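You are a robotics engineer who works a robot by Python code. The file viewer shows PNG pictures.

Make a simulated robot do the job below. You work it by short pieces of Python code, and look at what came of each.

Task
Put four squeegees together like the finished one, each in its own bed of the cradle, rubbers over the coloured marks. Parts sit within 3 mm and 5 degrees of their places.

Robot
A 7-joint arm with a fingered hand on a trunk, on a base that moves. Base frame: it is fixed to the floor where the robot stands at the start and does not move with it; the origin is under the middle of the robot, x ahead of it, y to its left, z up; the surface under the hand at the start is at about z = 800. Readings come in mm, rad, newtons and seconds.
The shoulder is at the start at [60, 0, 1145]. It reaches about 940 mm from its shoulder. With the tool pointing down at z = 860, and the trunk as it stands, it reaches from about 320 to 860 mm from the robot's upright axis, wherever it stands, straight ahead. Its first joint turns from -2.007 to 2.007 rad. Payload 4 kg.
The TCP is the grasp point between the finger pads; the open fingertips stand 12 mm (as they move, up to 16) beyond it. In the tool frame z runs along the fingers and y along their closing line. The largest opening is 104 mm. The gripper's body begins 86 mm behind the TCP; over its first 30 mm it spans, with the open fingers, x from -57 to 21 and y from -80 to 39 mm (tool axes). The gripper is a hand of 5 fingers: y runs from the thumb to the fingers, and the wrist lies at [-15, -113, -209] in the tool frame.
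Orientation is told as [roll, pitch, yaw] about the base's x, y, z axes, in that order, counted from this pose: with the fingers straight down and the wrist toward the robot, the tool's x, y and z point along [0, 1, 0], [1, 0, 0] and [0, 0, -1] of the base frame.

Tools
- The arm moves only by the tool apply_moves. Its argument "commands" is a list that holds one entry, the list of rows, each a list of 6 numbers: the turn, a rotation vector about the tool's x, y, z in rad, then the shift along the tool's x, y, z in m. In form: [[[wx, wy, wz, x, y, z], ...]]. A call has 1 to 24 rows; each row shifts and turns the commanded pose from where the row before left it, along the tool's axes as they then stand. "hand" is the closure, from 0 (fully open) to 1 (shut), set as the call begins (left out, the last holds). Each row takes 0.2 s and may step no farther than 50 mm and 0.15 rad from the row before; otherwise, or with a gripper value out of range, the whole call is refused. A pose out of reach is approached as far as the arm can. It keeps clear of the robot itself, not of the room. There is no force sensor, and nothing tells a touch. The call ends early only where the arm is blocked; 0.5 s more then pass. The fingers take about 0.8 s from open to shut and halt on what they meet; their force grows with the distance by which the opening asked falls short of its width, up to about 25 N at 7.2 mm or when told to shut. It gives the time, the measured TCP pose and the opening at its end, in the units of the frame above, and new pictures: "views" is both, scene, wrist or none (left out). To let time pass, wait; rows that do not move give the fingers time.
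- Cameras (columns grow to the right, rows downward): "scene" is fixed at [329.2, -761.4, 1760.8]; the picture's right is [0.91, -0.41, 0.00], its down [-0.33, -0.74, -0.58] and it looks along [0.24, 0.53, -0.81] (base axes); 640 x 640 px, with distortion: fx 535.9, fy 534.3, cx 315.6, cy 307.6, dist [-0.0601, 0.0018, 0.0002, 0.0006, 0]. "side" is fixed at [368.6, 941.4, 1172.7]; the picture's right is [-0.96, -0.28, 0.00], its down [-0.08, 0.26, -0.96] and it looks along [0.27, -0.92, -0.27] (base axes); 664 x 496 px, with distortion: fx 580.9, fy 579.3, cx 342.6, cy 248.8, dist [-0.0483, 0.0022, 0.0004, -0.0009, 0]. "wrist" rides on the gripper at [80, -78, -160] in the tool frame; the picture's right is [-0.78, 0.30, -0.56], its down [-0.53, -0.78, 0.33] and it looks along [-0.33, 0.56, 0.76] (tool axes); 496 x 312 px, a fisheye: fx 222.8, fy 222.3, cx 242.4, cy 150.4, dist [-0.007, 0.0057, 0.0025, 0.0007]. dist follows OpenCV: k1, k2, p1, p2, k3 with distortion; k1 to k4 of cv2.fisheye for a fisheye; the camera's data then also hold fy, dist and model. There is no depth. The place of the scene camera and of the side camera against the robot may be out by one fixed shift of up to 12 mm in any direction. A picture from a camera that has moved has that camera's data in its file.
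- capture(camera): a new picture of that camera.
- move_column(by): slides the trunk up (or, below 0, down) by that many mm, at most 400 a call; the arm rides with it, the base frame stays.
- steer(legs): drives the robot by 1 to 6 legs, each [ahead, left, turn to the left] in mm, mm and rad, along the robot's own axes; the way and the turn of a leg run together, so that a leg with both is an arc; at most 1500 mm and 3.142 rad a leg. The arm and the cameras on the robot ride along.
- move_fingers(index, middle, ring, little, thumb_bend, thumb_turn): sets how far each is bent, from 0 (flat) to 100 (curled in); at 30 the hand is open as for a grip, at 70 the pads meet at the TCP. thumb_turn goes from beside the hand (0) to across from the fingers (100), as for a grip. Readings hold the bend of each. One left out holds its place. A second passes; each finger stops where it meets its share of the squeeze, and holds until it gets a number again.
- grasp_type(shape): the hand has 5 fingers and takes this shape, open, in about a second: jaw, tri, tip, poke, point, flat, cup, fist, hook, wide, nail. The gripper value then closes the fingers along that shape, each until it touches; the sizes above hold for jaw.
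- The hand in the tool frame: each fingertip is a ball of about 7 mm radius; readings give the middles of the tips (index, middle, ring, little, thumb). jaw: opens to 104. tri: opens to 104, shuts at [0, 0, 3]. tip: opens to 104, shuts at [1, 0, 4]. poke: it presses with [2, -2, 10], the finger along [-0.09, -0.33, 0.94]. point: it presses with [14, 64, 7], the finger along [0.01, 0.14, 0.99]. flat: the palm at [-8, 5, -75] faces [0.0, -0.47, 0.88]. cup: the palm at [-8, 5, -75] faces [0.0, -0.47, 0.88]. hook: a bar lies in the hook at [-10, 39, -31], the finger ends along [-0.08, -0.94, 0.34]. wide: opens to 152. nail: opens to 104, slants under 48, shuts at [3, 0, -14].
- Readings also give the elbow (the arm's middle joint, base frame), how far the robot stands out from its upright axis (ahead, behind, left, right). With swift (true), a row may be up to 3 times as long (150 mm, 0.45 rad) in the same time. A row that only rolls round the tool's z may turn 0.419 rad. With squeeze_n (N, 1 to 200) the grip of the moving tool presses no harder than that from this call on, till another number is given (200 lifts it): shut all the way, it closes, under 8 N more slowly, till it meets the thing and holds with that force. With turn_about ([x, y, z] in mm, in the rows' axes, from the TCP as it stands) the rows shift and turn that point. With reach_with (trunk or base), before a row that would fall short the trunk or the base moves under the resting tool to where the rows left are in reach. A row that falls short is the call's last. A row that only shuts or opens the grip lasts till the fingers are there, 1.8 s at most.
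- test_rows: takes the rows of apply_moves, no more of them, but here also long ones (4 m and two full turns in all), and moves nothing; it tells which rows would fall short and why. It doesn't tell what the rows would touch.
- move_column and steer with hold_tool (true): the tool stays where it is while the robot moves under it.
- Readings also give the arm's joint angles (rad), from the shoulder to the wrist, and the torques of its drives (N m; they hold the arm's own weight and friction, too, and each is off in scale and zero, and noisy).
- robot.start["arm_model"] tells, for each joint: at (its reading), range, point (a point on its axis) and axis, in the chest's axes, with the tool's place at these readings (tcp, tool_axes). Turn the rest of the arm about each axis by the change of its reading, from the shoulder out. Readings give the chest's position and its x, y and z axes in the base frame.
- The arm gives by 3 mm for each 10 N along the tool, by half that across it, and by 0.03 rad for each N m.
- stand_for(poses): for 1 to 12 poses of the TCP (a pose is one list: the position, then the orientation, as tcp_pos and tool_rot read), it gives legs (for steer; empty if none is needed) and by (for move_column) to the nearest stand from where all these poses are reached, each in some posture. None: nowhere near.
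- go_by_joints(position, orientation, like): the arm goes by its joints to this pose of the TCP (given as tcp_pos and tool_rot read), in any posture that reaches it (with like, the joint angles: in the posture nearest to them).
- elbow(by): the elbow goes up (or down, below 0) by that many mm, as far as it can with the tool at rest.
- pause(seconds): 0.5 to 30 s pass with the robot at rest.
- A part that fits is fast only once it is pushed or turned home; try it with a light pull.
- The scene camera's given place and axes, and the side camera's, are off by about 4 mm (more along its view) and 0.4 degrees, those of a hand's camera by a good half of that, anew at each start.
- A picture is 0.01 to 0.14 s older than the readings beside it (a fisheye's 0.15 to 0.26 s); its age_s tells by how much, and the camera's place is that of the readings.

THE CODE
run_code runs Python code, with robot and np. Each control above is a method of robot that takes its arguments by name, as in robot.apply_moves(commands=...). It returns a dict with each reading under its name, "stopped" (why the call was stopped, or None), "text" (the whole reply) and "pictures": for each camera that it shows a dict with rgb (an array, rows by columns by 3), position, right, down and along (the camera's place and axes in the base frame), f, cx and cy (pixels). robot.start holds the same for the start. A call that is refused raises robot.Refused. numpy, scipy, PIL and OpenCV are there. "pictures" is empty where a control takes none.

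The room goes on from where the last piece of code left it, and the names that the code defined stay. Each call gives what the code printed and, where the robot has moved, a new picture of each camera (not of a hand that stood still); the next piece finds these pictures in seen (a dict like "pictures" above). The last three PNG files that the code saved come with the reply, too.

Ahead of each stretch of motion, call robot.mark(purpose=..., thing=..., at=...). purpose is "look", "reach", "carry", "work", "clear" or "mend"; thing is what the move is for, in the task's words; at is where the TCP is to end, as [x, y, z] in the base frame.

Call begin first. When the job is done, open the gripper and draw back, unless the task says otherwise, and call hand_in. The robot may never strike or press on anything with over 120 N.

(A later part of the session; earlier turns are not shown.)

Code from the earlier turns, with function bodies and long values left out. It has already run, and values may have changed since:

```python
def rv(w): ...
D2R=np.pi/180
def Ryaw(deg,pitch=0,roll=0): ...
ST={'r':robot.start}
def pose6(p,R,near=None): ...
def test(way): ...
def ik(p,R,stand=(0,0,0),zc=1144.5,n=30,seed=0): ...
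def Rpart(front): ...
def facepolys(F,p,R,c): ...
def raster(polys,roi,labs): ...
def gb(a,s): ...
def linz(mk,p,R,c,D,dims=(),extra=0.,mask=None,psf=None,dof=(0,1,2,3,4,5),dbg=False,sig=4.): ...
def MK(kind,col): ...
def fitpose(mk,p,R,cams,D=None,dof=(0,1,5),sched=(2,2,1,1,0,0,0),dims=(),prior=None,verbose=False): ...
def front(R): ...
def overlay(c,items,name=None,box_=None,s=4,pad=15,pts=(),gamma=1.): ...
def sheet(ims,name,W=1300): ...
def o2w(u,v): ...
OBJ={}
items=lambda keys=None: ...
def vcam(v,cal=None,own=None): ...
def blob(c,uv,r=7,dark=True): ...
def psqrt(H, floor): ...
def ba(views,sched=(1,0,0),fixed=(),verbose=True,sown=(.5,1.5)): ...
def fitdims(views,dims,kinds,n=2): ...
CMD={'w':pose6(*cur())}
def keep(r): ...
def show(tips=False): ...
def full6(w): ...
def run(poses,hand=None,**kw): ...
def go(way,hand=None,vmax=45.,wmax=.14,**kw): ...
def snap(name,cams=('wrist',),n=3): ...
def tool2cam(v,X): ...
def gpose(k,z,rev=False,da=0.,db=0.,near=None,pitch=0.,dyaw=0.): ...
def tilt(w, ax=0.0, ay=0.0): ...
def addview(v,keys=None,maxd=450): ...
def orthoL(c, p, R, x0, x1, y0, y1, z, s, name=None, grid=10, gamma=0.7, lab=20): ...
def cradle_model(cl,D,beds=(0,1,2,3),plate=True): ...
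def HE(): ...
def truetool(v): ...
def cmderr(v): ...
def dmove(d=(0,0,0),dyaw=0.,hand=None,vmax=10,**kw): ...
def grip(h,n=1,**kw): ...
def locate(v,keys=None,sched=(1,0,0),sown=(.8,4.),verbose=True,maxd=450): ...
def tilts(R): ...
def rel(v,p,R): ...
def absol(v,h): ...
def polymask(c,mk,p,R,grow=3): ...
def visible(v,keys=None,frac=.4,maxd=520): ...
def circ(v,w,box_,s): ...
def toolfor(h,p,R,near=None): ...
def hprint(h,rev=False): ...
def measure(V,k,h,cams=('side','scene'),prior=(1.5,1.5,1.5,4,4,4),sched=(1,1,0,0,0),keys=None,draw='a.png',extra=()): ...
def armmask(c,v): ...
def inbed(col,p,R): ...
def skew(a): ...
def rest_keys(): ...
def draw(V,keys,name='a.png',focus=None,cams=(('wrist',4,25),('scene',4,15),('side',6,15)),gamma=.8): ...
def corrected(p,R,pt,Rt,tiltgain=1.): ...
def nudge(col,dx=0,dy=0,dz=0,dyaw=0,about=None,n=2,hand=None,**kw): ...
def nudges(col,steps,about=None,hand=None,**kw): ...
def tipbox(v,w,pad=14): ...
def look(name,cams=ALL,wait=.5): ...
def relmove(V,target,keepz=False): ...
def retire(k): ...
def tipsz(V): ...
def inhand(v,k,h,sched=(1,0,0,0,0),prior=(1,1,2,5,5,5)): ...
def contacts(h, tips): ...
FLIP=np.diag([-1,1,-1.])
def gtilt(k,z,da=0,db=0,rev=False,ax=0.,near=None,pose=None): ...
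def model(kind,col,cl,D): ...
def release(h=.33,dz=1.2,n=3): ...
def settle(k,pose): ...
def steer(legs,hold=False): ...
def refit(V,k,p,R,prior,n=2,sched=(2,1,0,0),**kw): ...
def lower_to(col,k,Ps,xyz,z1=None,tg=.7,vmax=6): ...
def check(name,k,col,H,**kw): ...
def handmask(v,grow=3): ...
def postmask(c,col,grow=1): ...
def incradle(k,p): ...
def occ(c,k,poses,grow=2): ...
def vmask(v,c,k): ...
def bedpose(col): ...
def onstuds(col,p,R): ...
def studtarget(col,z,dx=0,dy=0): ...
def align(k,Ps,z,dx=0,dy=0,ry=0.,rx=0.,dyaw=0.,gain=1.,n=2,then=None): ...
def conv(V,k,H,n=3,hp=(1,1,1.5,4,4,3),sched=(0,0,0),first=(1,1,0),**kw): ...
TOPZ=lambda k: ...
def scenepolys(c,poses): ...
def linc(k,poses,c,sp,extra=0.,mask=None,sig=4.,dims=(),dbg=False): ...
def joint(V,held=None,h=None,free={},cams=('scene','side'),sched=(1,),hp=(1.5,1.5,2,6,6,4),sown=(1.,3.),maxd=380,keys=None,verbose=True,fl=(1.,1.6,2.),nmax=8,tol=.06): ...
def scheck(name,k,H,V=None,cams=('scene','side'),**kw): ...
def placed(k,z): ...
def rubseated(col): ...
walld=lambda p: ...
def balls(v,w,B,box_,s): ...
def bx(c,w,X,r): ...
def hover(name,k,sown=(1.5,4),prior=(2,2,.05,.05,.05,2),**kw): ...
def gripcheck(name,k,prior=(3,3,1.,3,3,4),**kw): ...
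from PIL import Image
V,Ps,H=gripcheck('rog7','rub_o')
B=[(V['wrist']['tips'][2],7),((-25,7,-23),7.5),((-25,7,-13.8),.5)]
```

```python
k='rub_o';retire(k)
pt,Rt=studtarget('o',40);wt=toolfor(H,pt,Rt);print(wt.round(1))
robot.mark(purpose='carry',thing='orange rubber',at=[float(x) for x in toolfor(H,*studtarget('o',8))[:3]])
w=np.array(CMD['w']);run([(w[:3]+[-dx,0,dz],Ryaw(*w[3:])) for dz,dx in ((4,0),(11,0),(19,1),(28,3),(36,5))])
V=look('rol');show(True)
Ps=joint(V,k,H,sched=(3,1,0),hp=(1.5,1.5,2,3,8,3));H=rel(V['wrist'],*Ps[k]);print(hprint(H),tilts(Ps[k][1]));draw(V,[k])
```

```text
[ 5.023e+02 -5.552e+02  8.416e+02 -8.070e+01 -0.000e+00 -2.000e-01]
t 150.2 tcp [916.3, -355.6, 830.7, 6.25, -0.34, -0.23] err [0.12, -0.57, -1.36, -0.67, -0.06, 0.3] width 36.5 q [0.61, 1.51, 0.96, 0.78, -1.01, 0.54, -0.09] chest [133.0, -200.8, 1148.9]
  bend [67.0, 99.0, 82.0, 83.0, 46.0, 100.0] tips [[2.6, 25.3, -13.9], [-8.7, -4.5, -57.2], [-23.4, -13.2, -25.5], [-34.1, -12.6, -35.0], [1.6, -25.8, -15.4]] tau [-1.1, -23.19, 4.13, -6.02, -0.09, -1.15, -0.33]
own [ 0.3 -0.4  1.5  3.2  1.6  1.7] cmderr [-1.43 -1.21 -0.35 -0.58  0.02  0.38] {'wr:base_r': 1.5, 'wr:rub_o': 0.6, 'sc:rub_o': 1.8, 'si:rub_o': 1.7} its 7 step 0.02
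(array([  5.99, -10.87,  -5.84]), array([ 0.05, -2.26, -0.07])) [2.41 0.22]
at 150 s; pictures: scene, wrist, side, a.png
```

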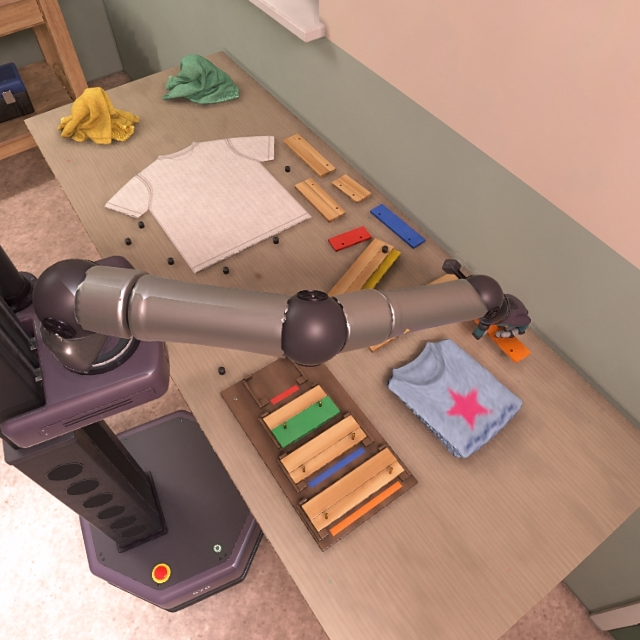

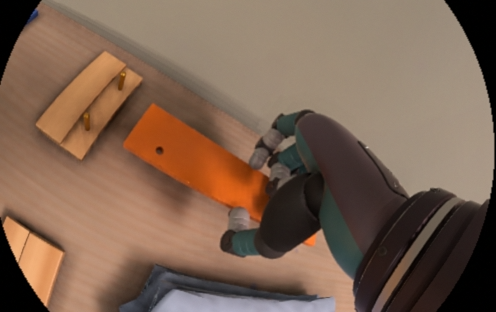

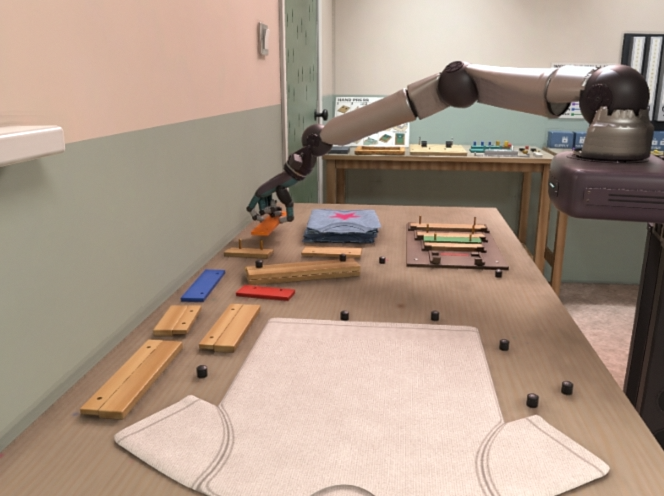

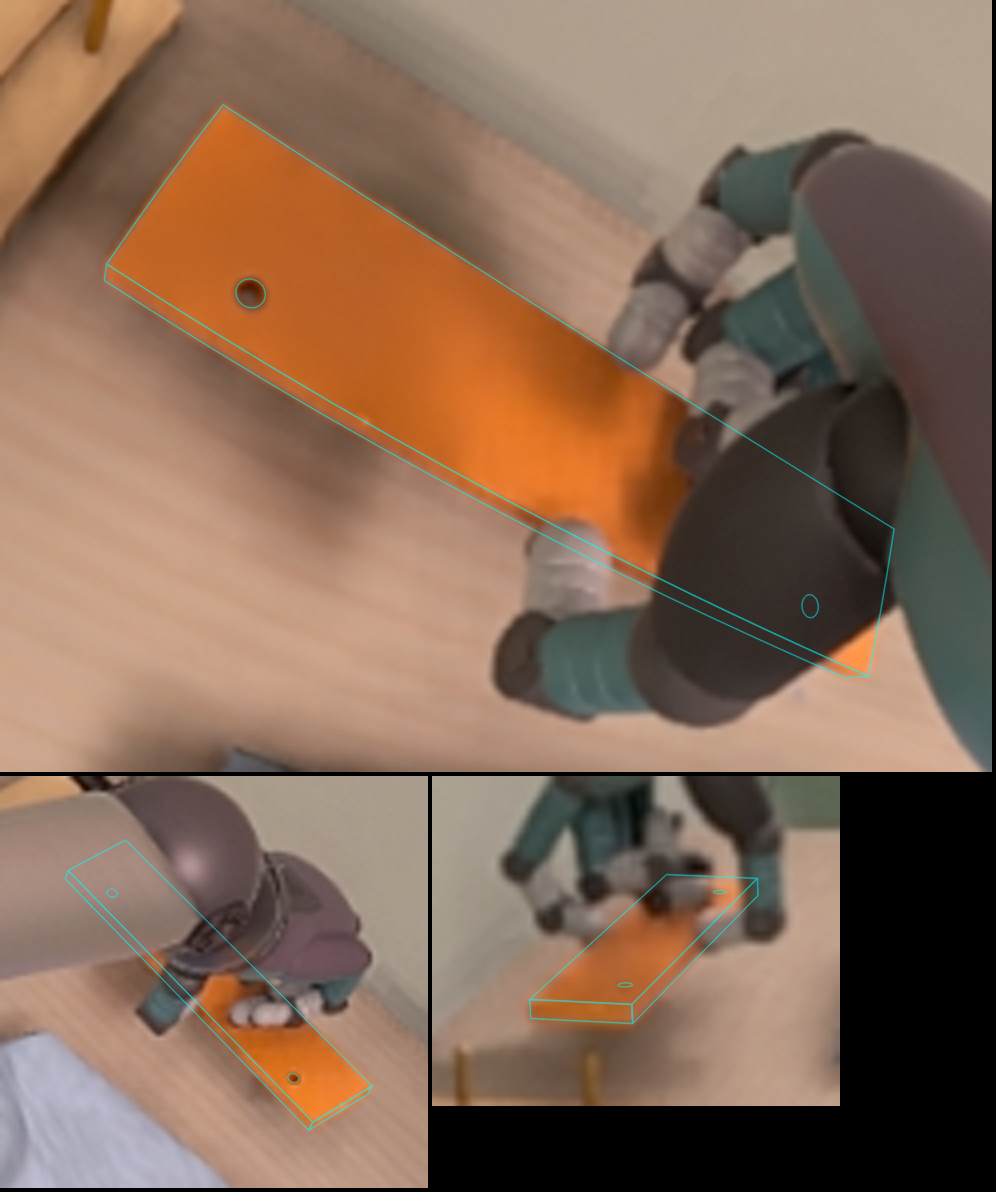

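```python
pt,Rt=studtarget('o',41);Rt=Rt@rv([0,-2.3*D2R,0]);wt=toolfor(H,pt,Rt);print(wt.round(1),onstuds('o',pt,Rt))
wt=wt-np.array([1,1.5,-2,-.5,0,.3])
way=[[895,-368,878,3,-.3,-.5],[750,-460,888,-38,0,-.3],list(wt[:2]+[35,8])+[872,wt[3]+4,wt[4],wt[5]],list(wt)]
t=test(way);print(t)
for s in ik(wt[:3],Ryaw(*wt[3:]),stand=(131,-199,0),zc=1149)[:3]:print(round(s[0],2),s[1].round(2))
```

```text
[ 502.3 -555.   843.5  -80.2   -0.    -0. ] {'far': [0.06, -0.0, 38.19], 'near': [-0.06, 0.0, 43.81], 'rot': [0.0, -2.3, 0.0]}
every row is in reach
fingertips at the last pose, as now bent (base frame): [[509.0, -582.0, 860.0], [493.0, -556.0, 903.0], [477.0, -550.0, 871.0], [467.0, -552.0, 881.0], [500.0, -532.0, 861.0]]
0.67 [ 0.19  0.97 -0.63  1.99  0.   -0.13  0.91]
0.67 [ 0.27  0.93 -0.54  1.99  0.45 -0.15  0.41]
0.67 [ 0.13  1.01 -0.71  1.99 -0.45 -0.15  1.41]
at 150 s; pictures: scene, wrist, side
```

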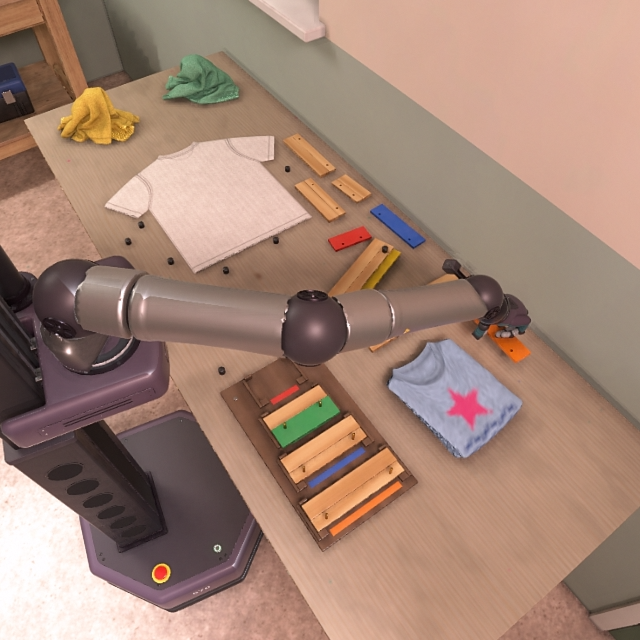

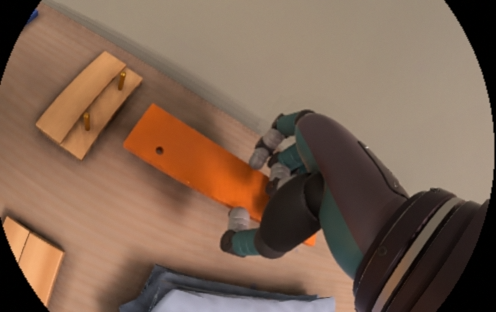

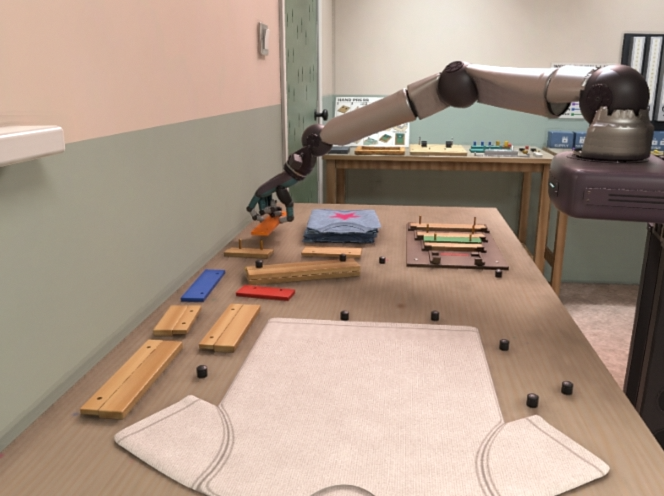

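```python
go(way,vmax=34,wmax=.11)
V,Ps,H=scheck('roh',k,H,sched=(2,1,0,0))
```

```text
t 154.8 tcp [502.0, -554.0, 842.7, -79.81, -0.06, -0.52] err [0.68, 2.5, -2.81, -0.14, -0.01, -0.18] width 36.3 q [0.62, 0.84, -0.12, 1.99, -2.07, 0.37, 2.73] chest [131.3, -199.3, 1149.9]
own [ 0.7  0.9  0.2 -3.4  1.2  0.5] cmderr [-0.1   2.01 -1.12 -0.16 -0.18 -0.39] {'wr:base_b': 3.1, 'wr:base_o': 2.1, 'wr:cradle': 1.9, 'wr:rub_o': 0.7, 'sc:rub_o': 2.0, 'si:rub_o': 1.2} its 9 step 0.02
(array([  5.73, -10.55,  -3.66]), array([ 2.92, -6.48,  0.5 ])) {'far': [1.83, -0.3, 30.81], 'near': [0.72, -0.54, 48.41], 'rot': [-2.68, -7.22, -0.26]}
at 155 s; pictures: scene, wrist, side, a.png
```

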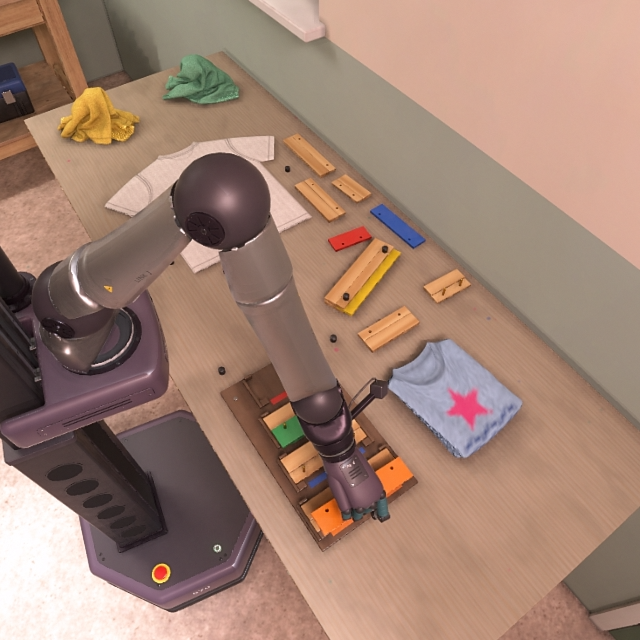

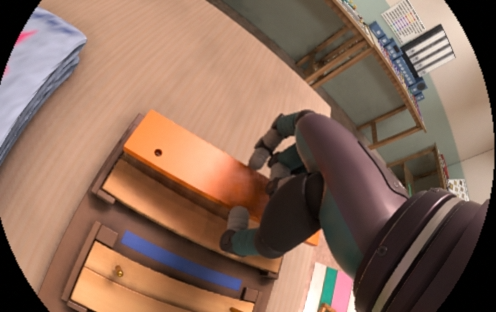

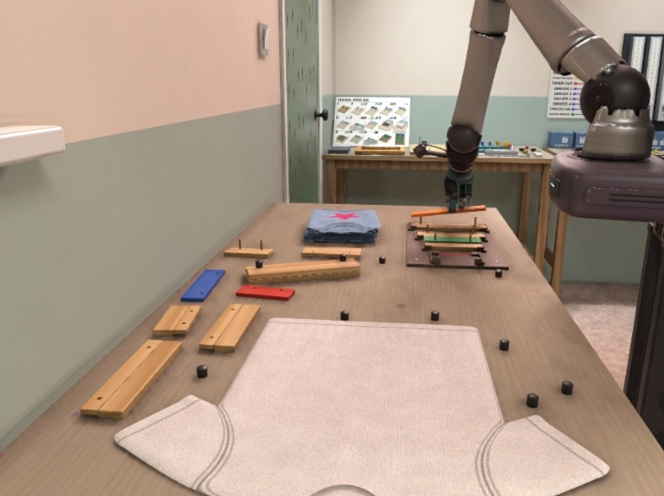

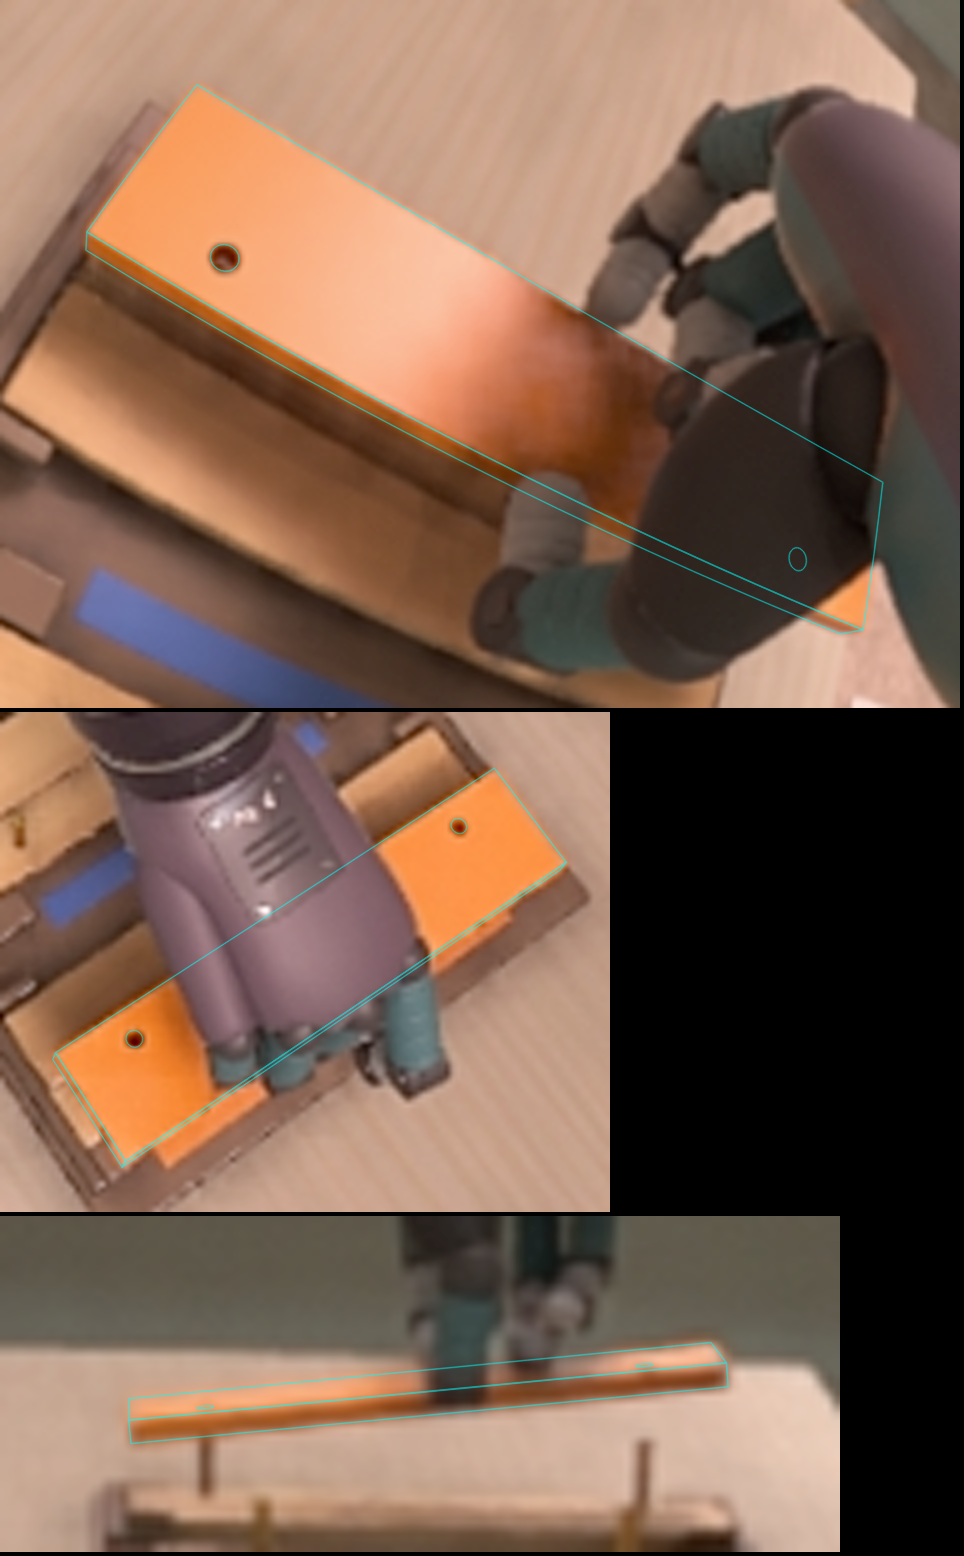

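```python
align(k,Ps,39.0,dx=0,dy=0,ry=-5.7,rx=-1.5,n=2,then=(-3,-7))
V,Ps,H=scheck('roh2',k,H,sched=(1,0,0))
```

```text
t 156.4 tcp [501.6, -555.1, 836.0, -80.04, -1.15, 1.03] err [-1.19, 1.65, -2.0, -0.65, 0.08, -0.14] width 36.3 q [0.75, 0.86, 0.03, 2.0, -2.16, 0.48, 2.76] chest [131.1, -199.4, 1149.6]
own [ 0.1  0.6  0.7 -4.   1.   0.4] cmderr [-1.53  1.79 -1.05 -0.5  -0.11 -0.26] {'wr:base_b': 2.6, 'wr:base_o': 2.3, 'wr:cradle': 2.3, 'wr:rub_o': 1.0, 'sc:rub_o': 0.7, 'si:rub_o': 3.5} its 6 step 0.06
(array([  5.57, -10.61,  -3.51]), array([ 2.94, -6.96,  0.38])) {'far': [1.96, 0.08, 24.59], 'near': [1.18, -0.22, 39.35], 'rot': [-1.6, -6.05, -0.21]}
at 156 s; pictures: scene, wrist, side, a.png
```

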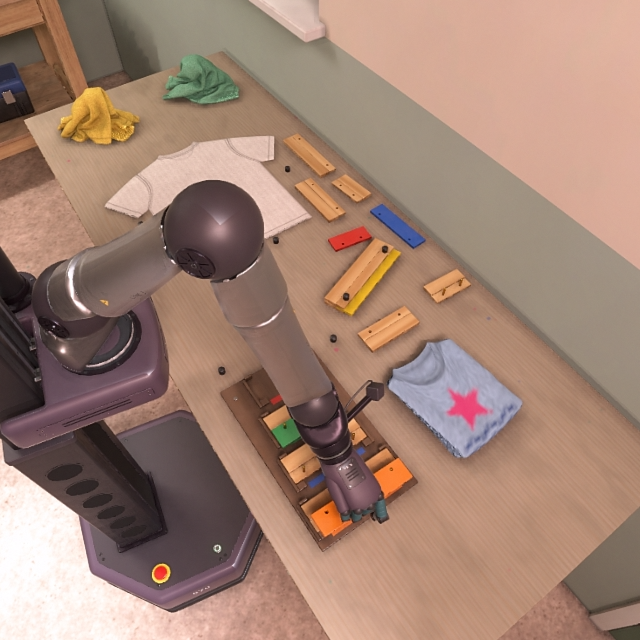

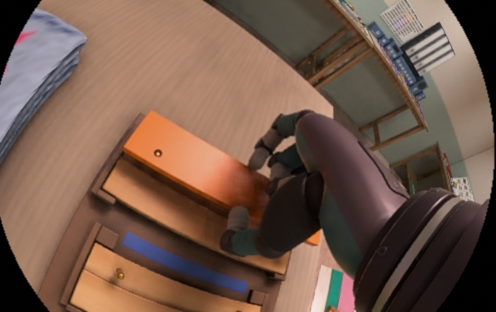

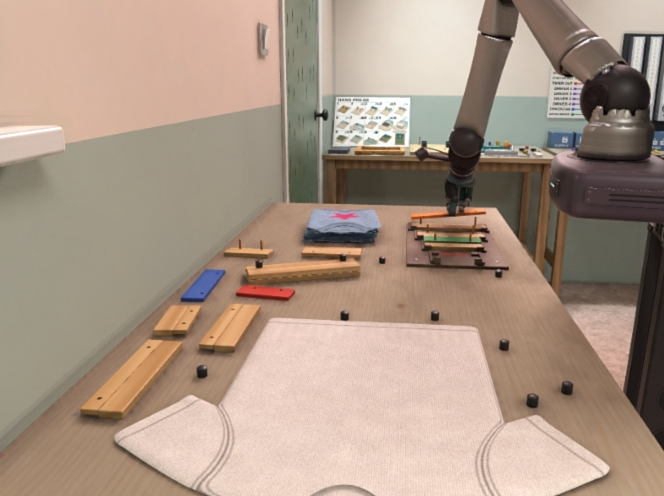

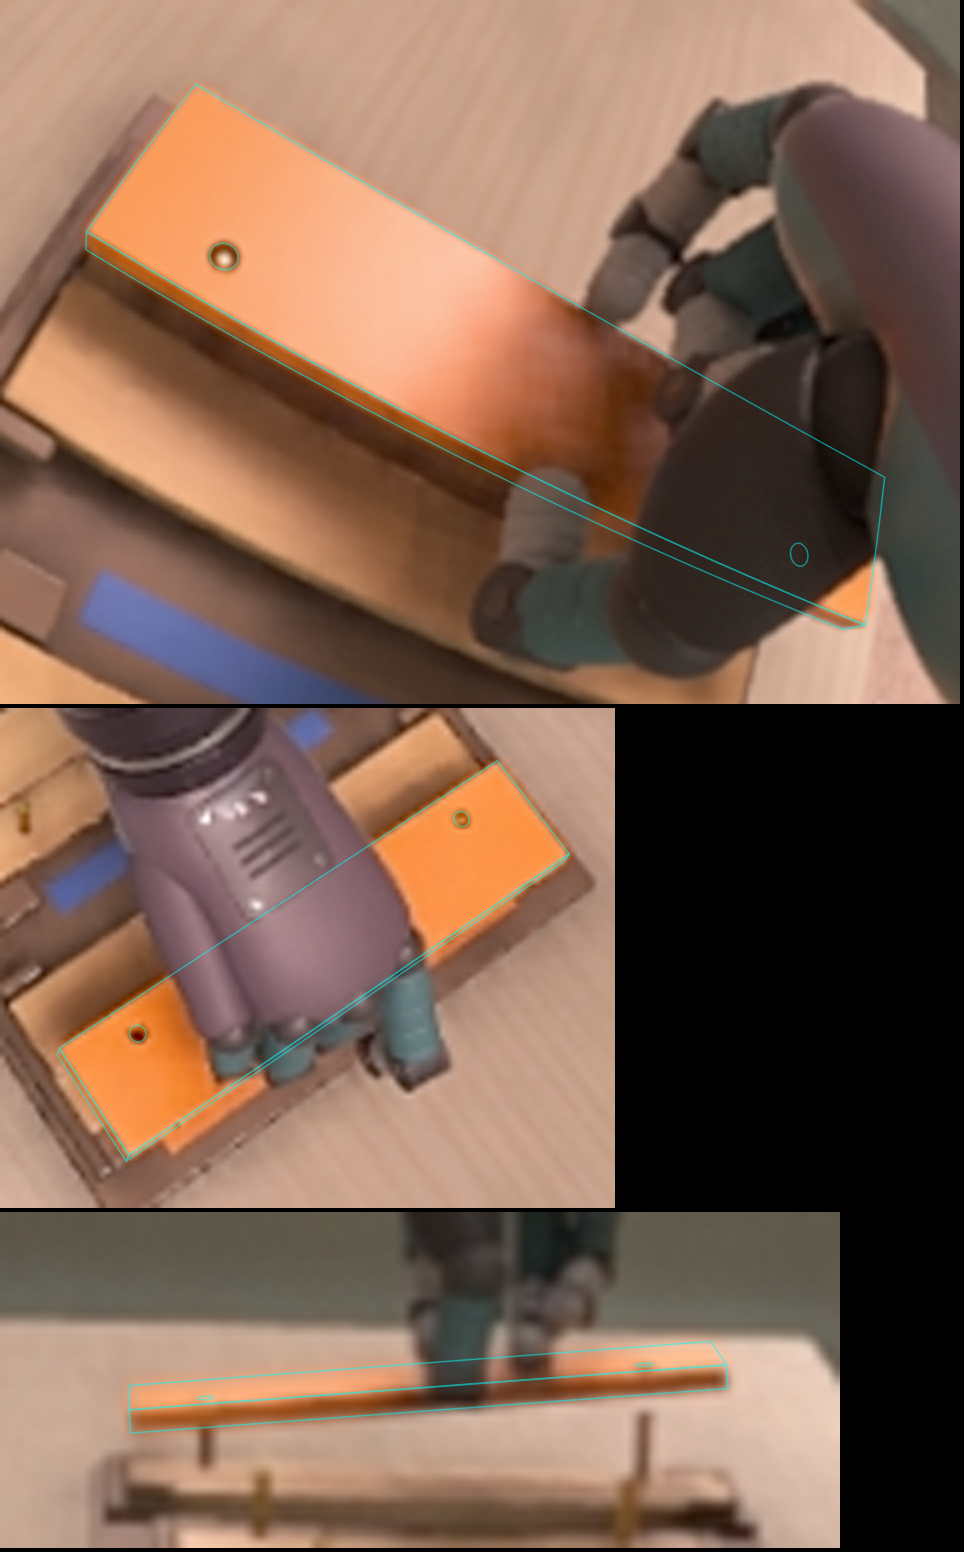

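```python
nudges('o',[(-.6,.1,-3),(-.8,.2,-7),(-.8,.2,-11),(-.8,.2,-14)])
V,Ps,H=scheck('roh3',k,H,sched=(1,0,0))
```

```text
t 157.9 tcp [502.7, -554.7, 826.9, -79.93, -1.2, 0.86] err [-0.92, 2.11, 2.9, -0.54, 0.02, -0.31] width 36.3 q [0.81, 0.89, 0.09, 1.98, -2.16, 0.53, 2.73] chest [130.8, -198.9, 1150.2]
own [-0.1  0.5  0.8 -6.2 -3.4 -0.2] cmderr [-1.5   1.98  3.18 -0.42 -0.36 -0.24] {'wr:base_b': 1.8, 'wr:base_o': 3.7, 'wr:cradle': 2.3, 'wr:rub_o': 0.6, 'sc:rub_o': 1.1, 'si:rub_o': 1.7} its 4 step 0.04
(array([  5.61, -10.32,  -3.24]), array([ 3.79, -8.22,  0.23])) {'far': [1.25, 0.06, 13.0], 'near': [0.12, 0.39, 30.79], 'rot': [-2.19, -7.3, -0.0]}
at 158 s; pictures: scene, wrist, side, a.png
```

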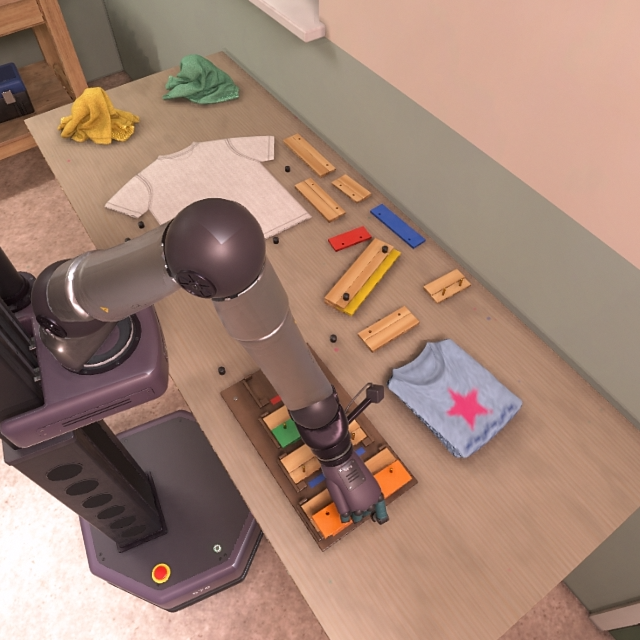

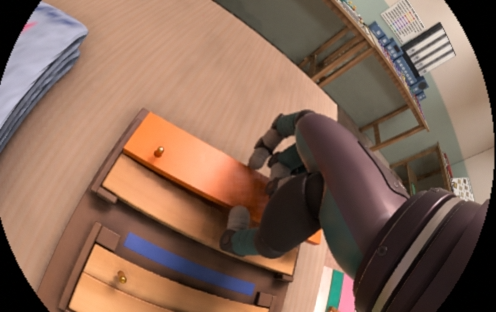

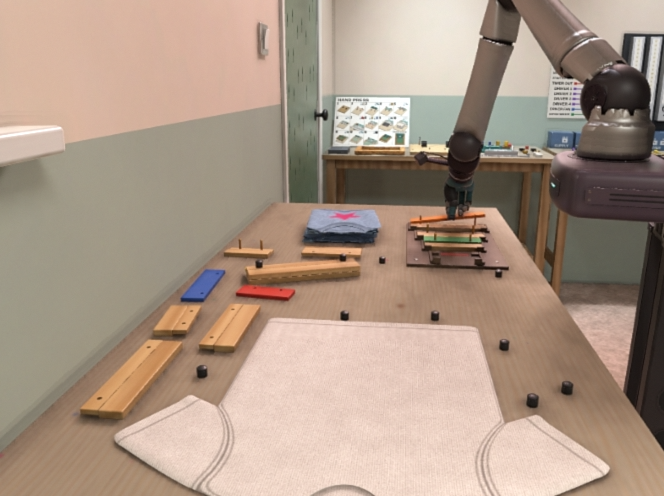

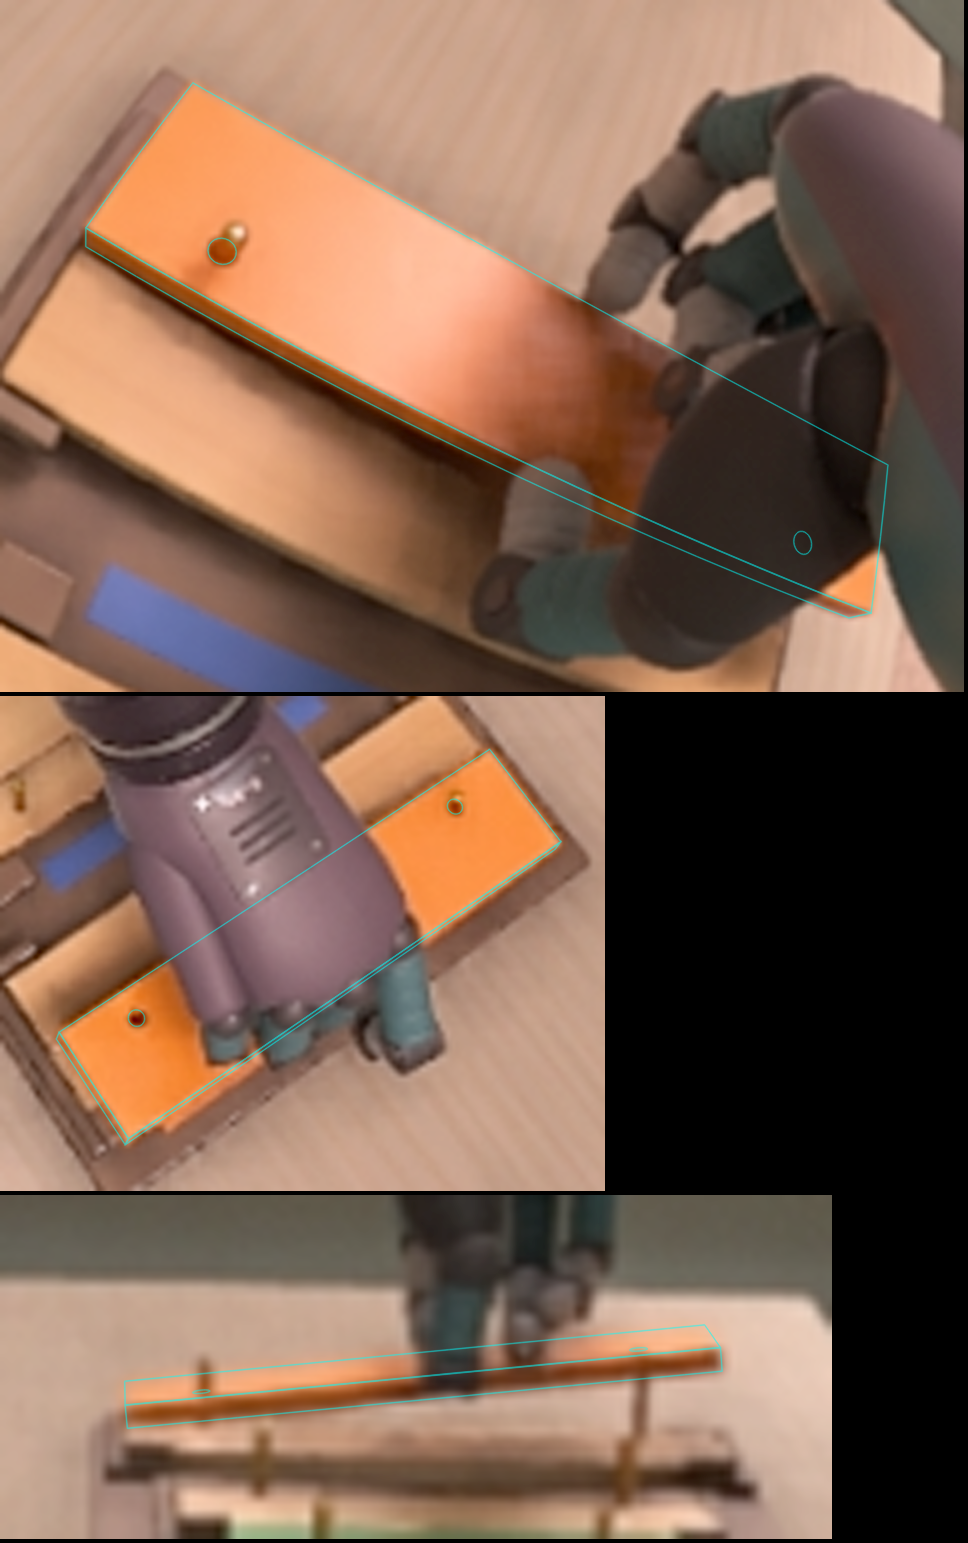

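```python
print(ST['r']['joint torques'])
align(k,Ps,31.0,dx=0.8,dy=0.,ry=-3.3,rx=-1.2,dyaw=-.1,n=3,then=(-2,-4.5))
V,Ps,H=scheck('roh4',k,H,sched=(1,0,0));print(ST['r']['joint torques'])
```

```text
[-0.93, -12.66, -1.63, -3.36, 0.04, -0.18, -0.32]
t 160.0 tcp [501.0, -553.2, 829.3, -79.76, -2.23, 5.04] err [-2.89, 3.43, 0.76, -0.13, 0.03, -0.12] width 28.5 q [1.02, 0.92, 0.3, 2.03, -2.31, 0.65, 2.76] chest [131.1, -199.5, 1150.6]
own [ 0.3 -0.5  0.5 -2.2 -0.3 -0.4] cmderr [-1.92  4.04  1.72 -0.09 -0.06 -0.05] {'wr:base_b': 1.3, 'wr:base_o': 7.1, 'wr:cradle': 2.0, 'wr:rub_o': 0.9, 'sc:rub_o': 1.9, 'si:rub_o': 1.9} its 9 step 0.07
(array([ 4.97, -7.91, -0.28]), array([  6.24, -12.26,   0.27])) {'far': [1.62, -0.15, 13.62], 'near': [0.53, 1.09, 31.03], 'rot': [-3.89, -7.16, 0.26]}
[-0.08, -14.18, -0.66, -4.92, -0.28, 0.77, -0.23]
at 160 s; pictures: scene, wrist, side, a.png
```

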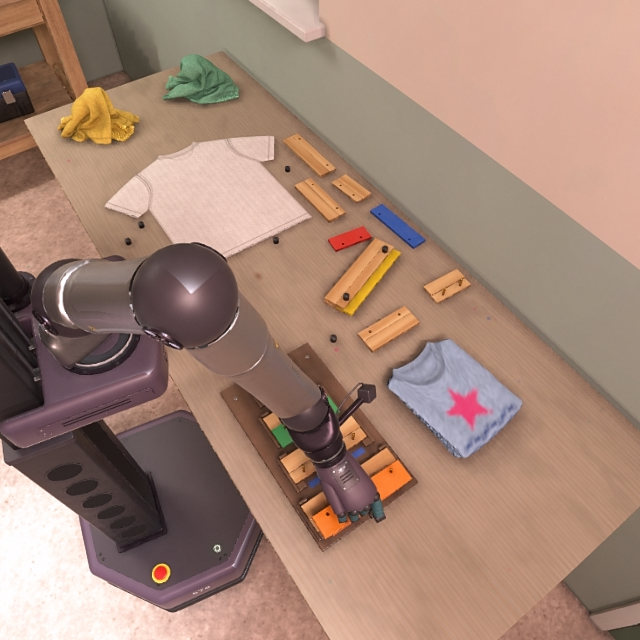

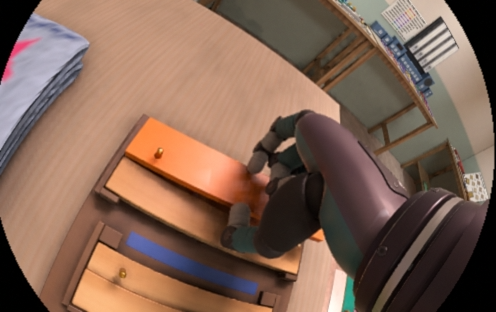

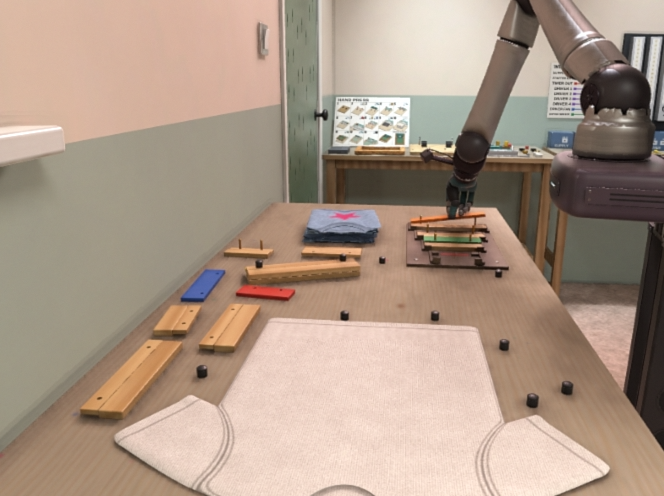

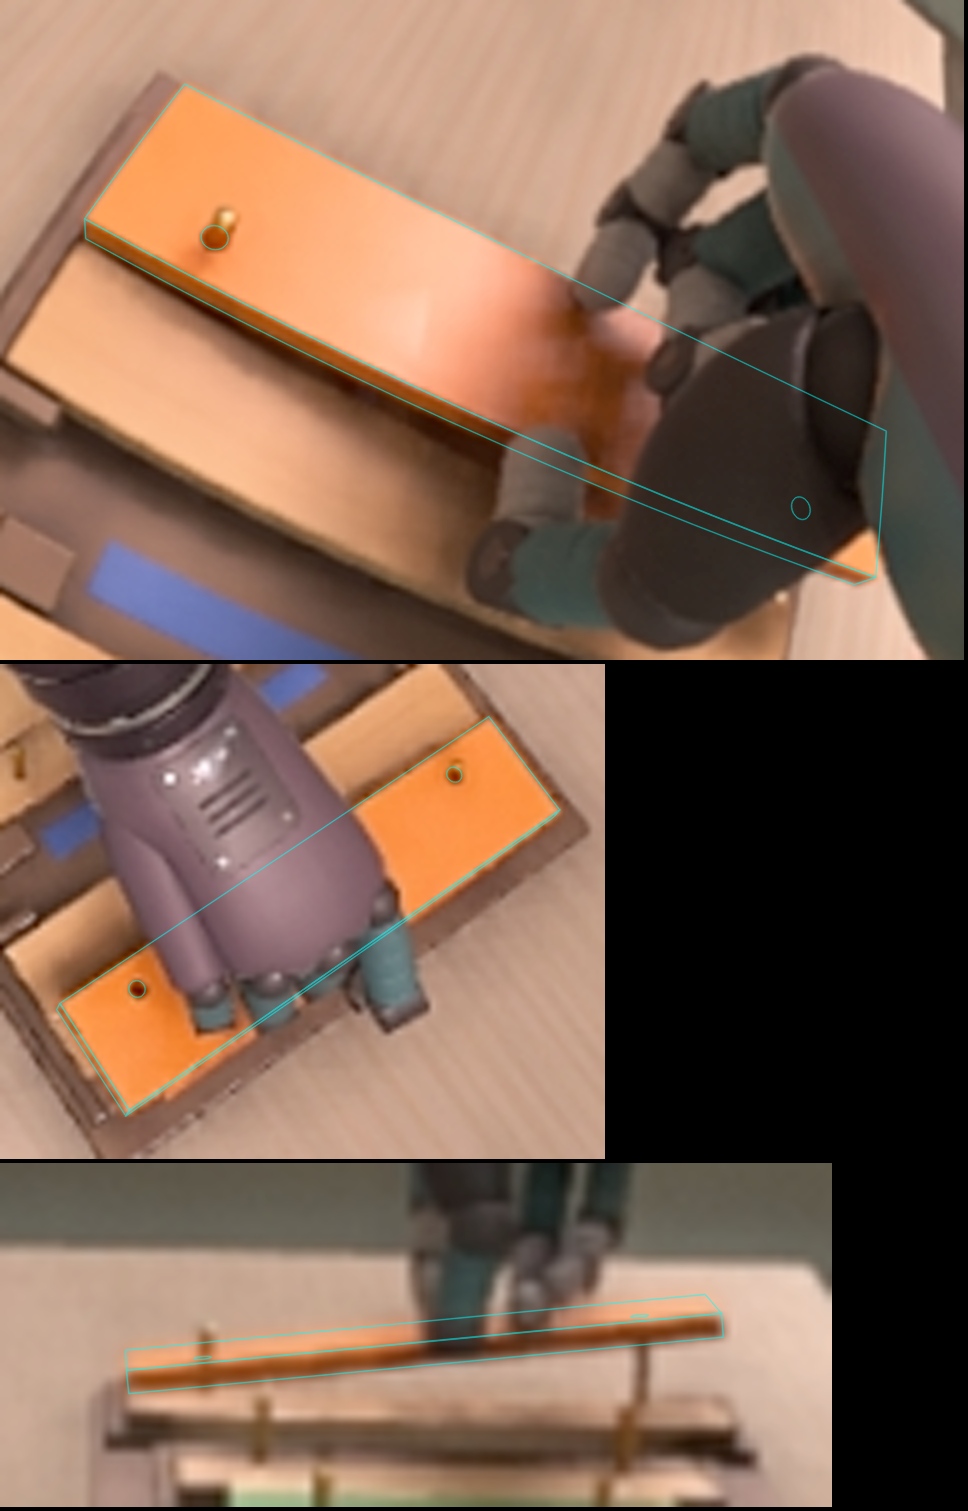

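```python
show(True);print(contacts(H,V['wrist']['tips']))
p,R=Ps[k];Rt=OBJ['base_o']['R']@rv(np.array([-2,0,0])*D2R)@FLIP
tg=np.array(pose6(p+R@[-10,10.3,0]+[0,0,-8],Rt,-80));print(tg.round(1))
wt=tg-np.array([-.7,2,-1.1,-.3,0,-.3])
robot.mark(purpose='mend',thing='orange rubber',at=[float(x) for x in tg[:3]])
w0=np.array(CMD['w']);up=np.array([0,0,1,0,0,0.])
ws=[w0+3.5*up,w0+5*up,w0+(wt-w0)*.4+6*up,w0+(wt-w0)*.8+5*up,wt+2*up,wt]
run([(x[:3],Ryaw(*x[3:])) for x in ws],hand=1-51/104,squeeze_n=6)
V=look('rom');show(True)
OBJ[k]['p'],OBJ[k]['R']=p,R
Ps=joint(V,k,rel(V['wrist'],p,R),sched=(2,1,0,0),hp=(3,3,3,4,4,3));H=rel(V['wrist'],*Ps[k]);print(hprint(H),onstuds('o',*Ps[k]),contacts(H,V['wrist']['tips']));draw(V,[k],cams=(('wrist',4,20),('scene',5,10),('side',8,15)))
```

```text
t 160.0 tcp [501.0, -553.2, 829.3, -79.76, -2.23, 5.04] err [-2.89, 3.43, 0.76, -0.13, 0.03, -0.12] width 28.5 q [1.02, 0.92, 0.3, 2.03, -2.31, 0.65, 2.76] chest [131.1, -199.5, 1150.6]
  bend [71.0, 99.0, 82.0, 81.0, 50.0, 100.0] tips [[3.2, 20.3, -15.2], [-8.7, -4.5, -57.2], [-24.0, -13.8, -22.6], [-35.2, -10.5, -31.9], [2.8, -23.2, -16.7]] tau [-0.08, -14.18, -0.66, -4.92, -0.28, 0.77, -0.23]
[[5.1, 26.5, 17.2], [25.5, -2.5, 52.8], [5.5, -16.9, 13.8]]
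[ 516.9 -552.2  820.7  -80.1    2.     0. ]
t 162.3 tcp [515.4, -552.3, 820.2, -80.21, 2.23, 0.4] err [-2.22, 1.94, -1.61, -0.4, 0.23, 0.1] width 50.9 q [0.97, 0.93, 0.3, 1.92, -2.0, 0.6, 2.46] chest [131.8, -200.1, 1150.0]
  bend [57.0, 93.0, 95.0, 96.0, 38.0, 100.0] tips [[1.2, 32.5, -12.2], [-9.3, -4.5, -48.1], [-25.5, -7.3, -54.9], [-35.1, -8.8, -62.6], [0.0, -33.2, -13.0]] tau [-0.97, -16.3, 0.44, -4.78, -0.42, 0.49, -0.33]
own [-0.2 -0.3  0.7 -3.9 -4.8  0.6] cmderr [-1.79  2.29 -0.79 -0.31  0.    0.37] {'wr:base_b': 2.3, 'wr:base_o': 7.4, 'wr:cradle': 1.7, 'wr:rub_o': 0.9, 'sc:rub_o': 2.6, 'si:rub_o': 2.0} its 8 step 0.04
(array([ -8.39, -10.05,  -8.48]), array([ 0.84, -7.73, -0.09])) {'far': [1.2, -0.04, 12.83], 'near': [0.14, 0.91, 30.01], 'rot': [-2.84, -7.06, 0.21]} [[-8.9, 42.5, 5.6], [6.2, 5.0, 39.2], [-7.8, -23.2, 5.3]]
at 162 s; pictures: scene, wrist, side, a.png
```

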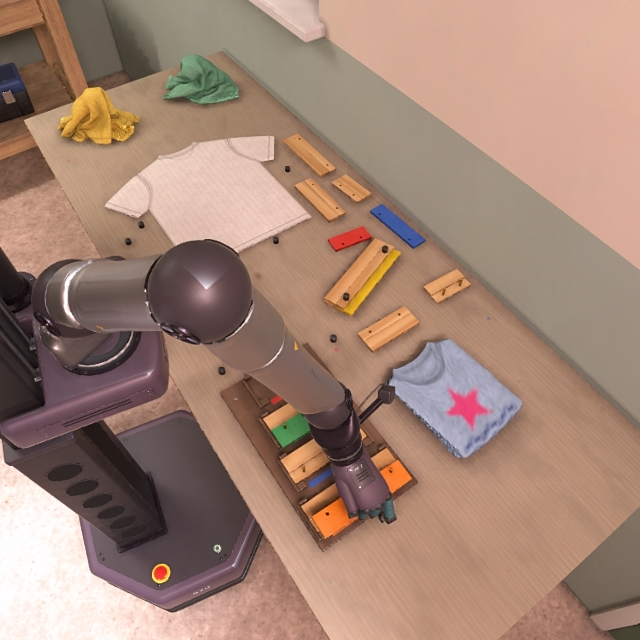

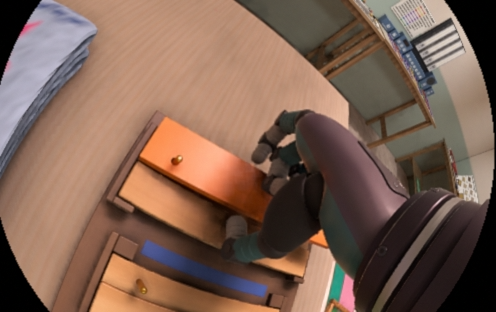

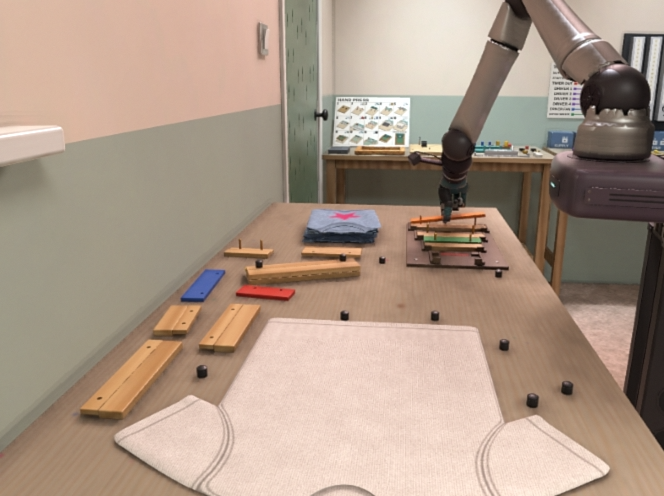

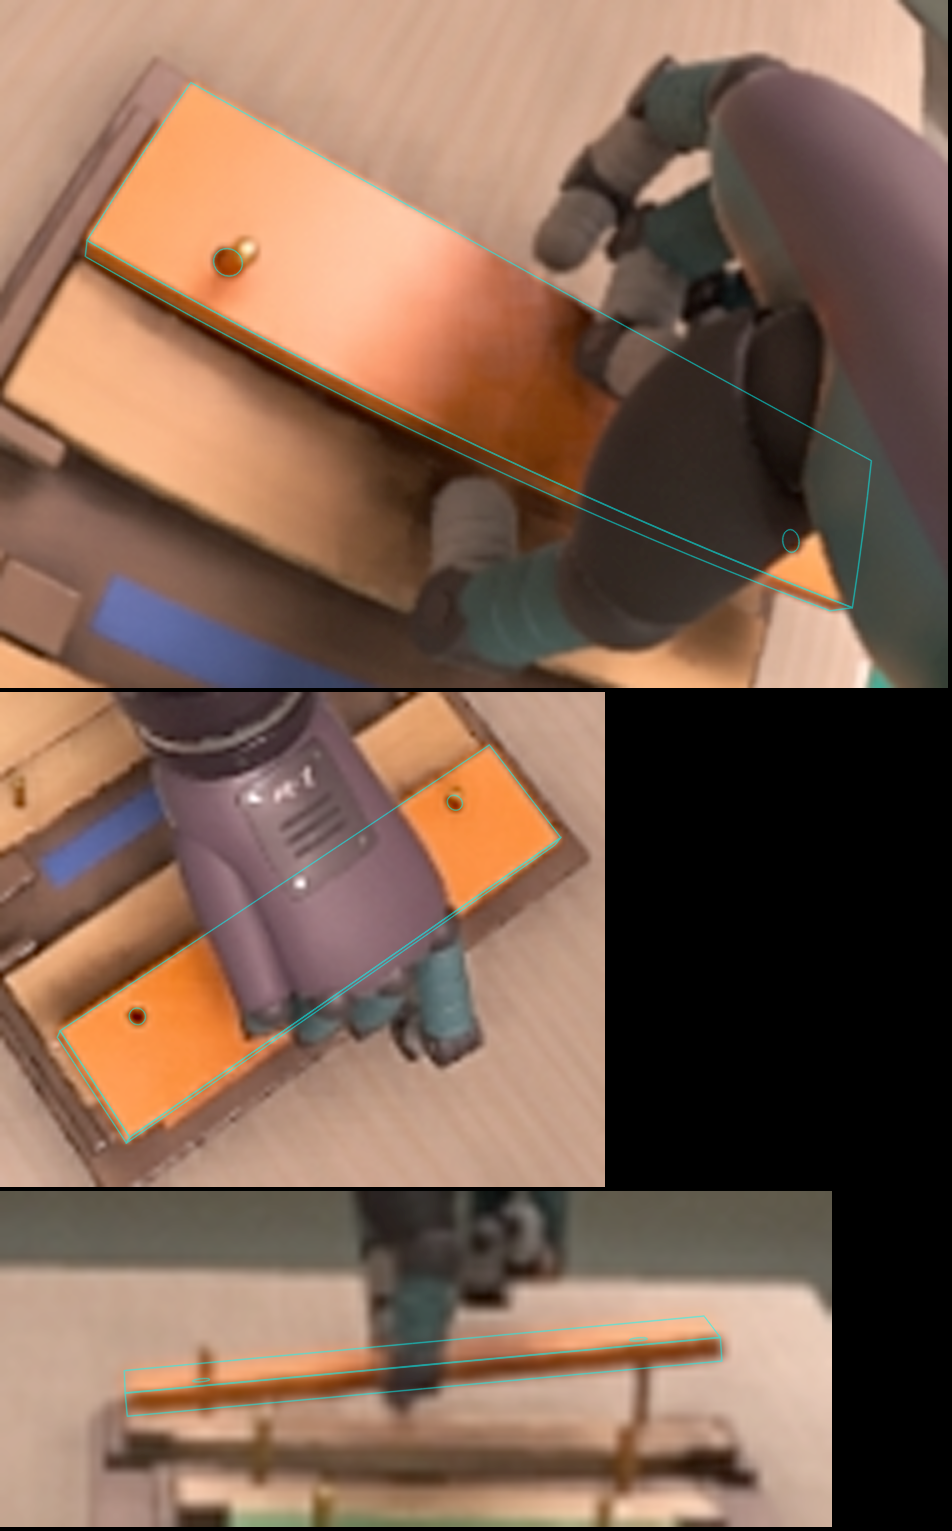

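```python
p,R=Ps[k];d=R@np.array([-42,0.9,-.5]);print(d)
w0=np.array(CMD['w']);robot.mark(purpose='mend',thing='orange rubber',at=[float(x) for x in w0[:3]+d])
dmove(d,vmax=18)
grip(1,squeeze_n=6)
V=look('rom2');show(True)
Ps=joint(V,k,rel(V['wrist'],p,R),free={'base_o':[1,1,.05,.05,.05,.5]},sched=(2,1,0,0),hp=(3,3,3,4,4,3));H=rel(V['wrist'],*Ps[k])
o=OBJ['base_o'];print('base moved',(o['R'].T@(Ps['base_o'][0]-o['p'])).round(2),front(Ps['base_o'][1])-front(o['R']),inbed('o',*Ps['base_o']));settle('base_o',Ps['base_o'])
print(hprint(H),onstuds('o',*Ps[k]),contacts(H,V['wrist']['tips']));draw(V,[k,'base_o'],cams=(('wrist',4,20),('scene',5,10),('side',8,15)))
```

```text
[41.10371413  6.56689231 -5.6939099 ]
t 165.7 tcp [557.3, -545.6, 813.9, -80.21, 2.23, 0.4] err [-1.43, 2.07, -2.22, -0.4, 0.23, 0.1] width 36.1 q [0.89, 0.98, 0.32, 1.82, -1.86, 0.62, 2.37] chest [132.0, -199.9, 1150.0]
  bend [68.0, 100.0, 100.0, 100.0, 45.0, 100.0] tips [[1.9, 24.7, -13.7], [-9.6, -2.9, -57.9], [-25.1, -7.3, -63.9], [-36.1, -6.9, -68.6], [1.6, -27.0, -15.0]] tau [-0.76, -17.6, 0.31, -5.74, -0.6, 0.63, -0.27]
own [ 0.1  0.1  1.  -2.8 -2.2  1.4] cmderr [-2.01  2.15 -1.15 -0.35  0.03  0.19] {'wr:base_o': 2.0, 'wr:cradle': 1.6, 'wr:rub_o': 0.7, 'sc:rub_o': 1.0, 'sc:base_o': 3.1, 'si:rub_o': 1.3, 'si:base_o': 1.5} its 10 step 0.07
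base moved [ 1.58 -0.09 -0.01] 0.10801320445783347 (array([ 0.86,  0.37, -0.01]), array([-0.  , -0.  ,  0.08]))
(array([-50.34, -10.81, -15.05]), array([ 0.67, -7.75,  0.09])) {'far': [0.24, 0.56, 12.79], 'near': [-0.88, 0.71, 30.49], 'rot': [-2.71, -7.26, -0.11]} [[-52.0, 35.4, 6.1], [-34.6, 7.3, 48.0], [-51.5, -16.3, 6.8]]
at 166 s; pictures: scene, wrist, side, a.png
```

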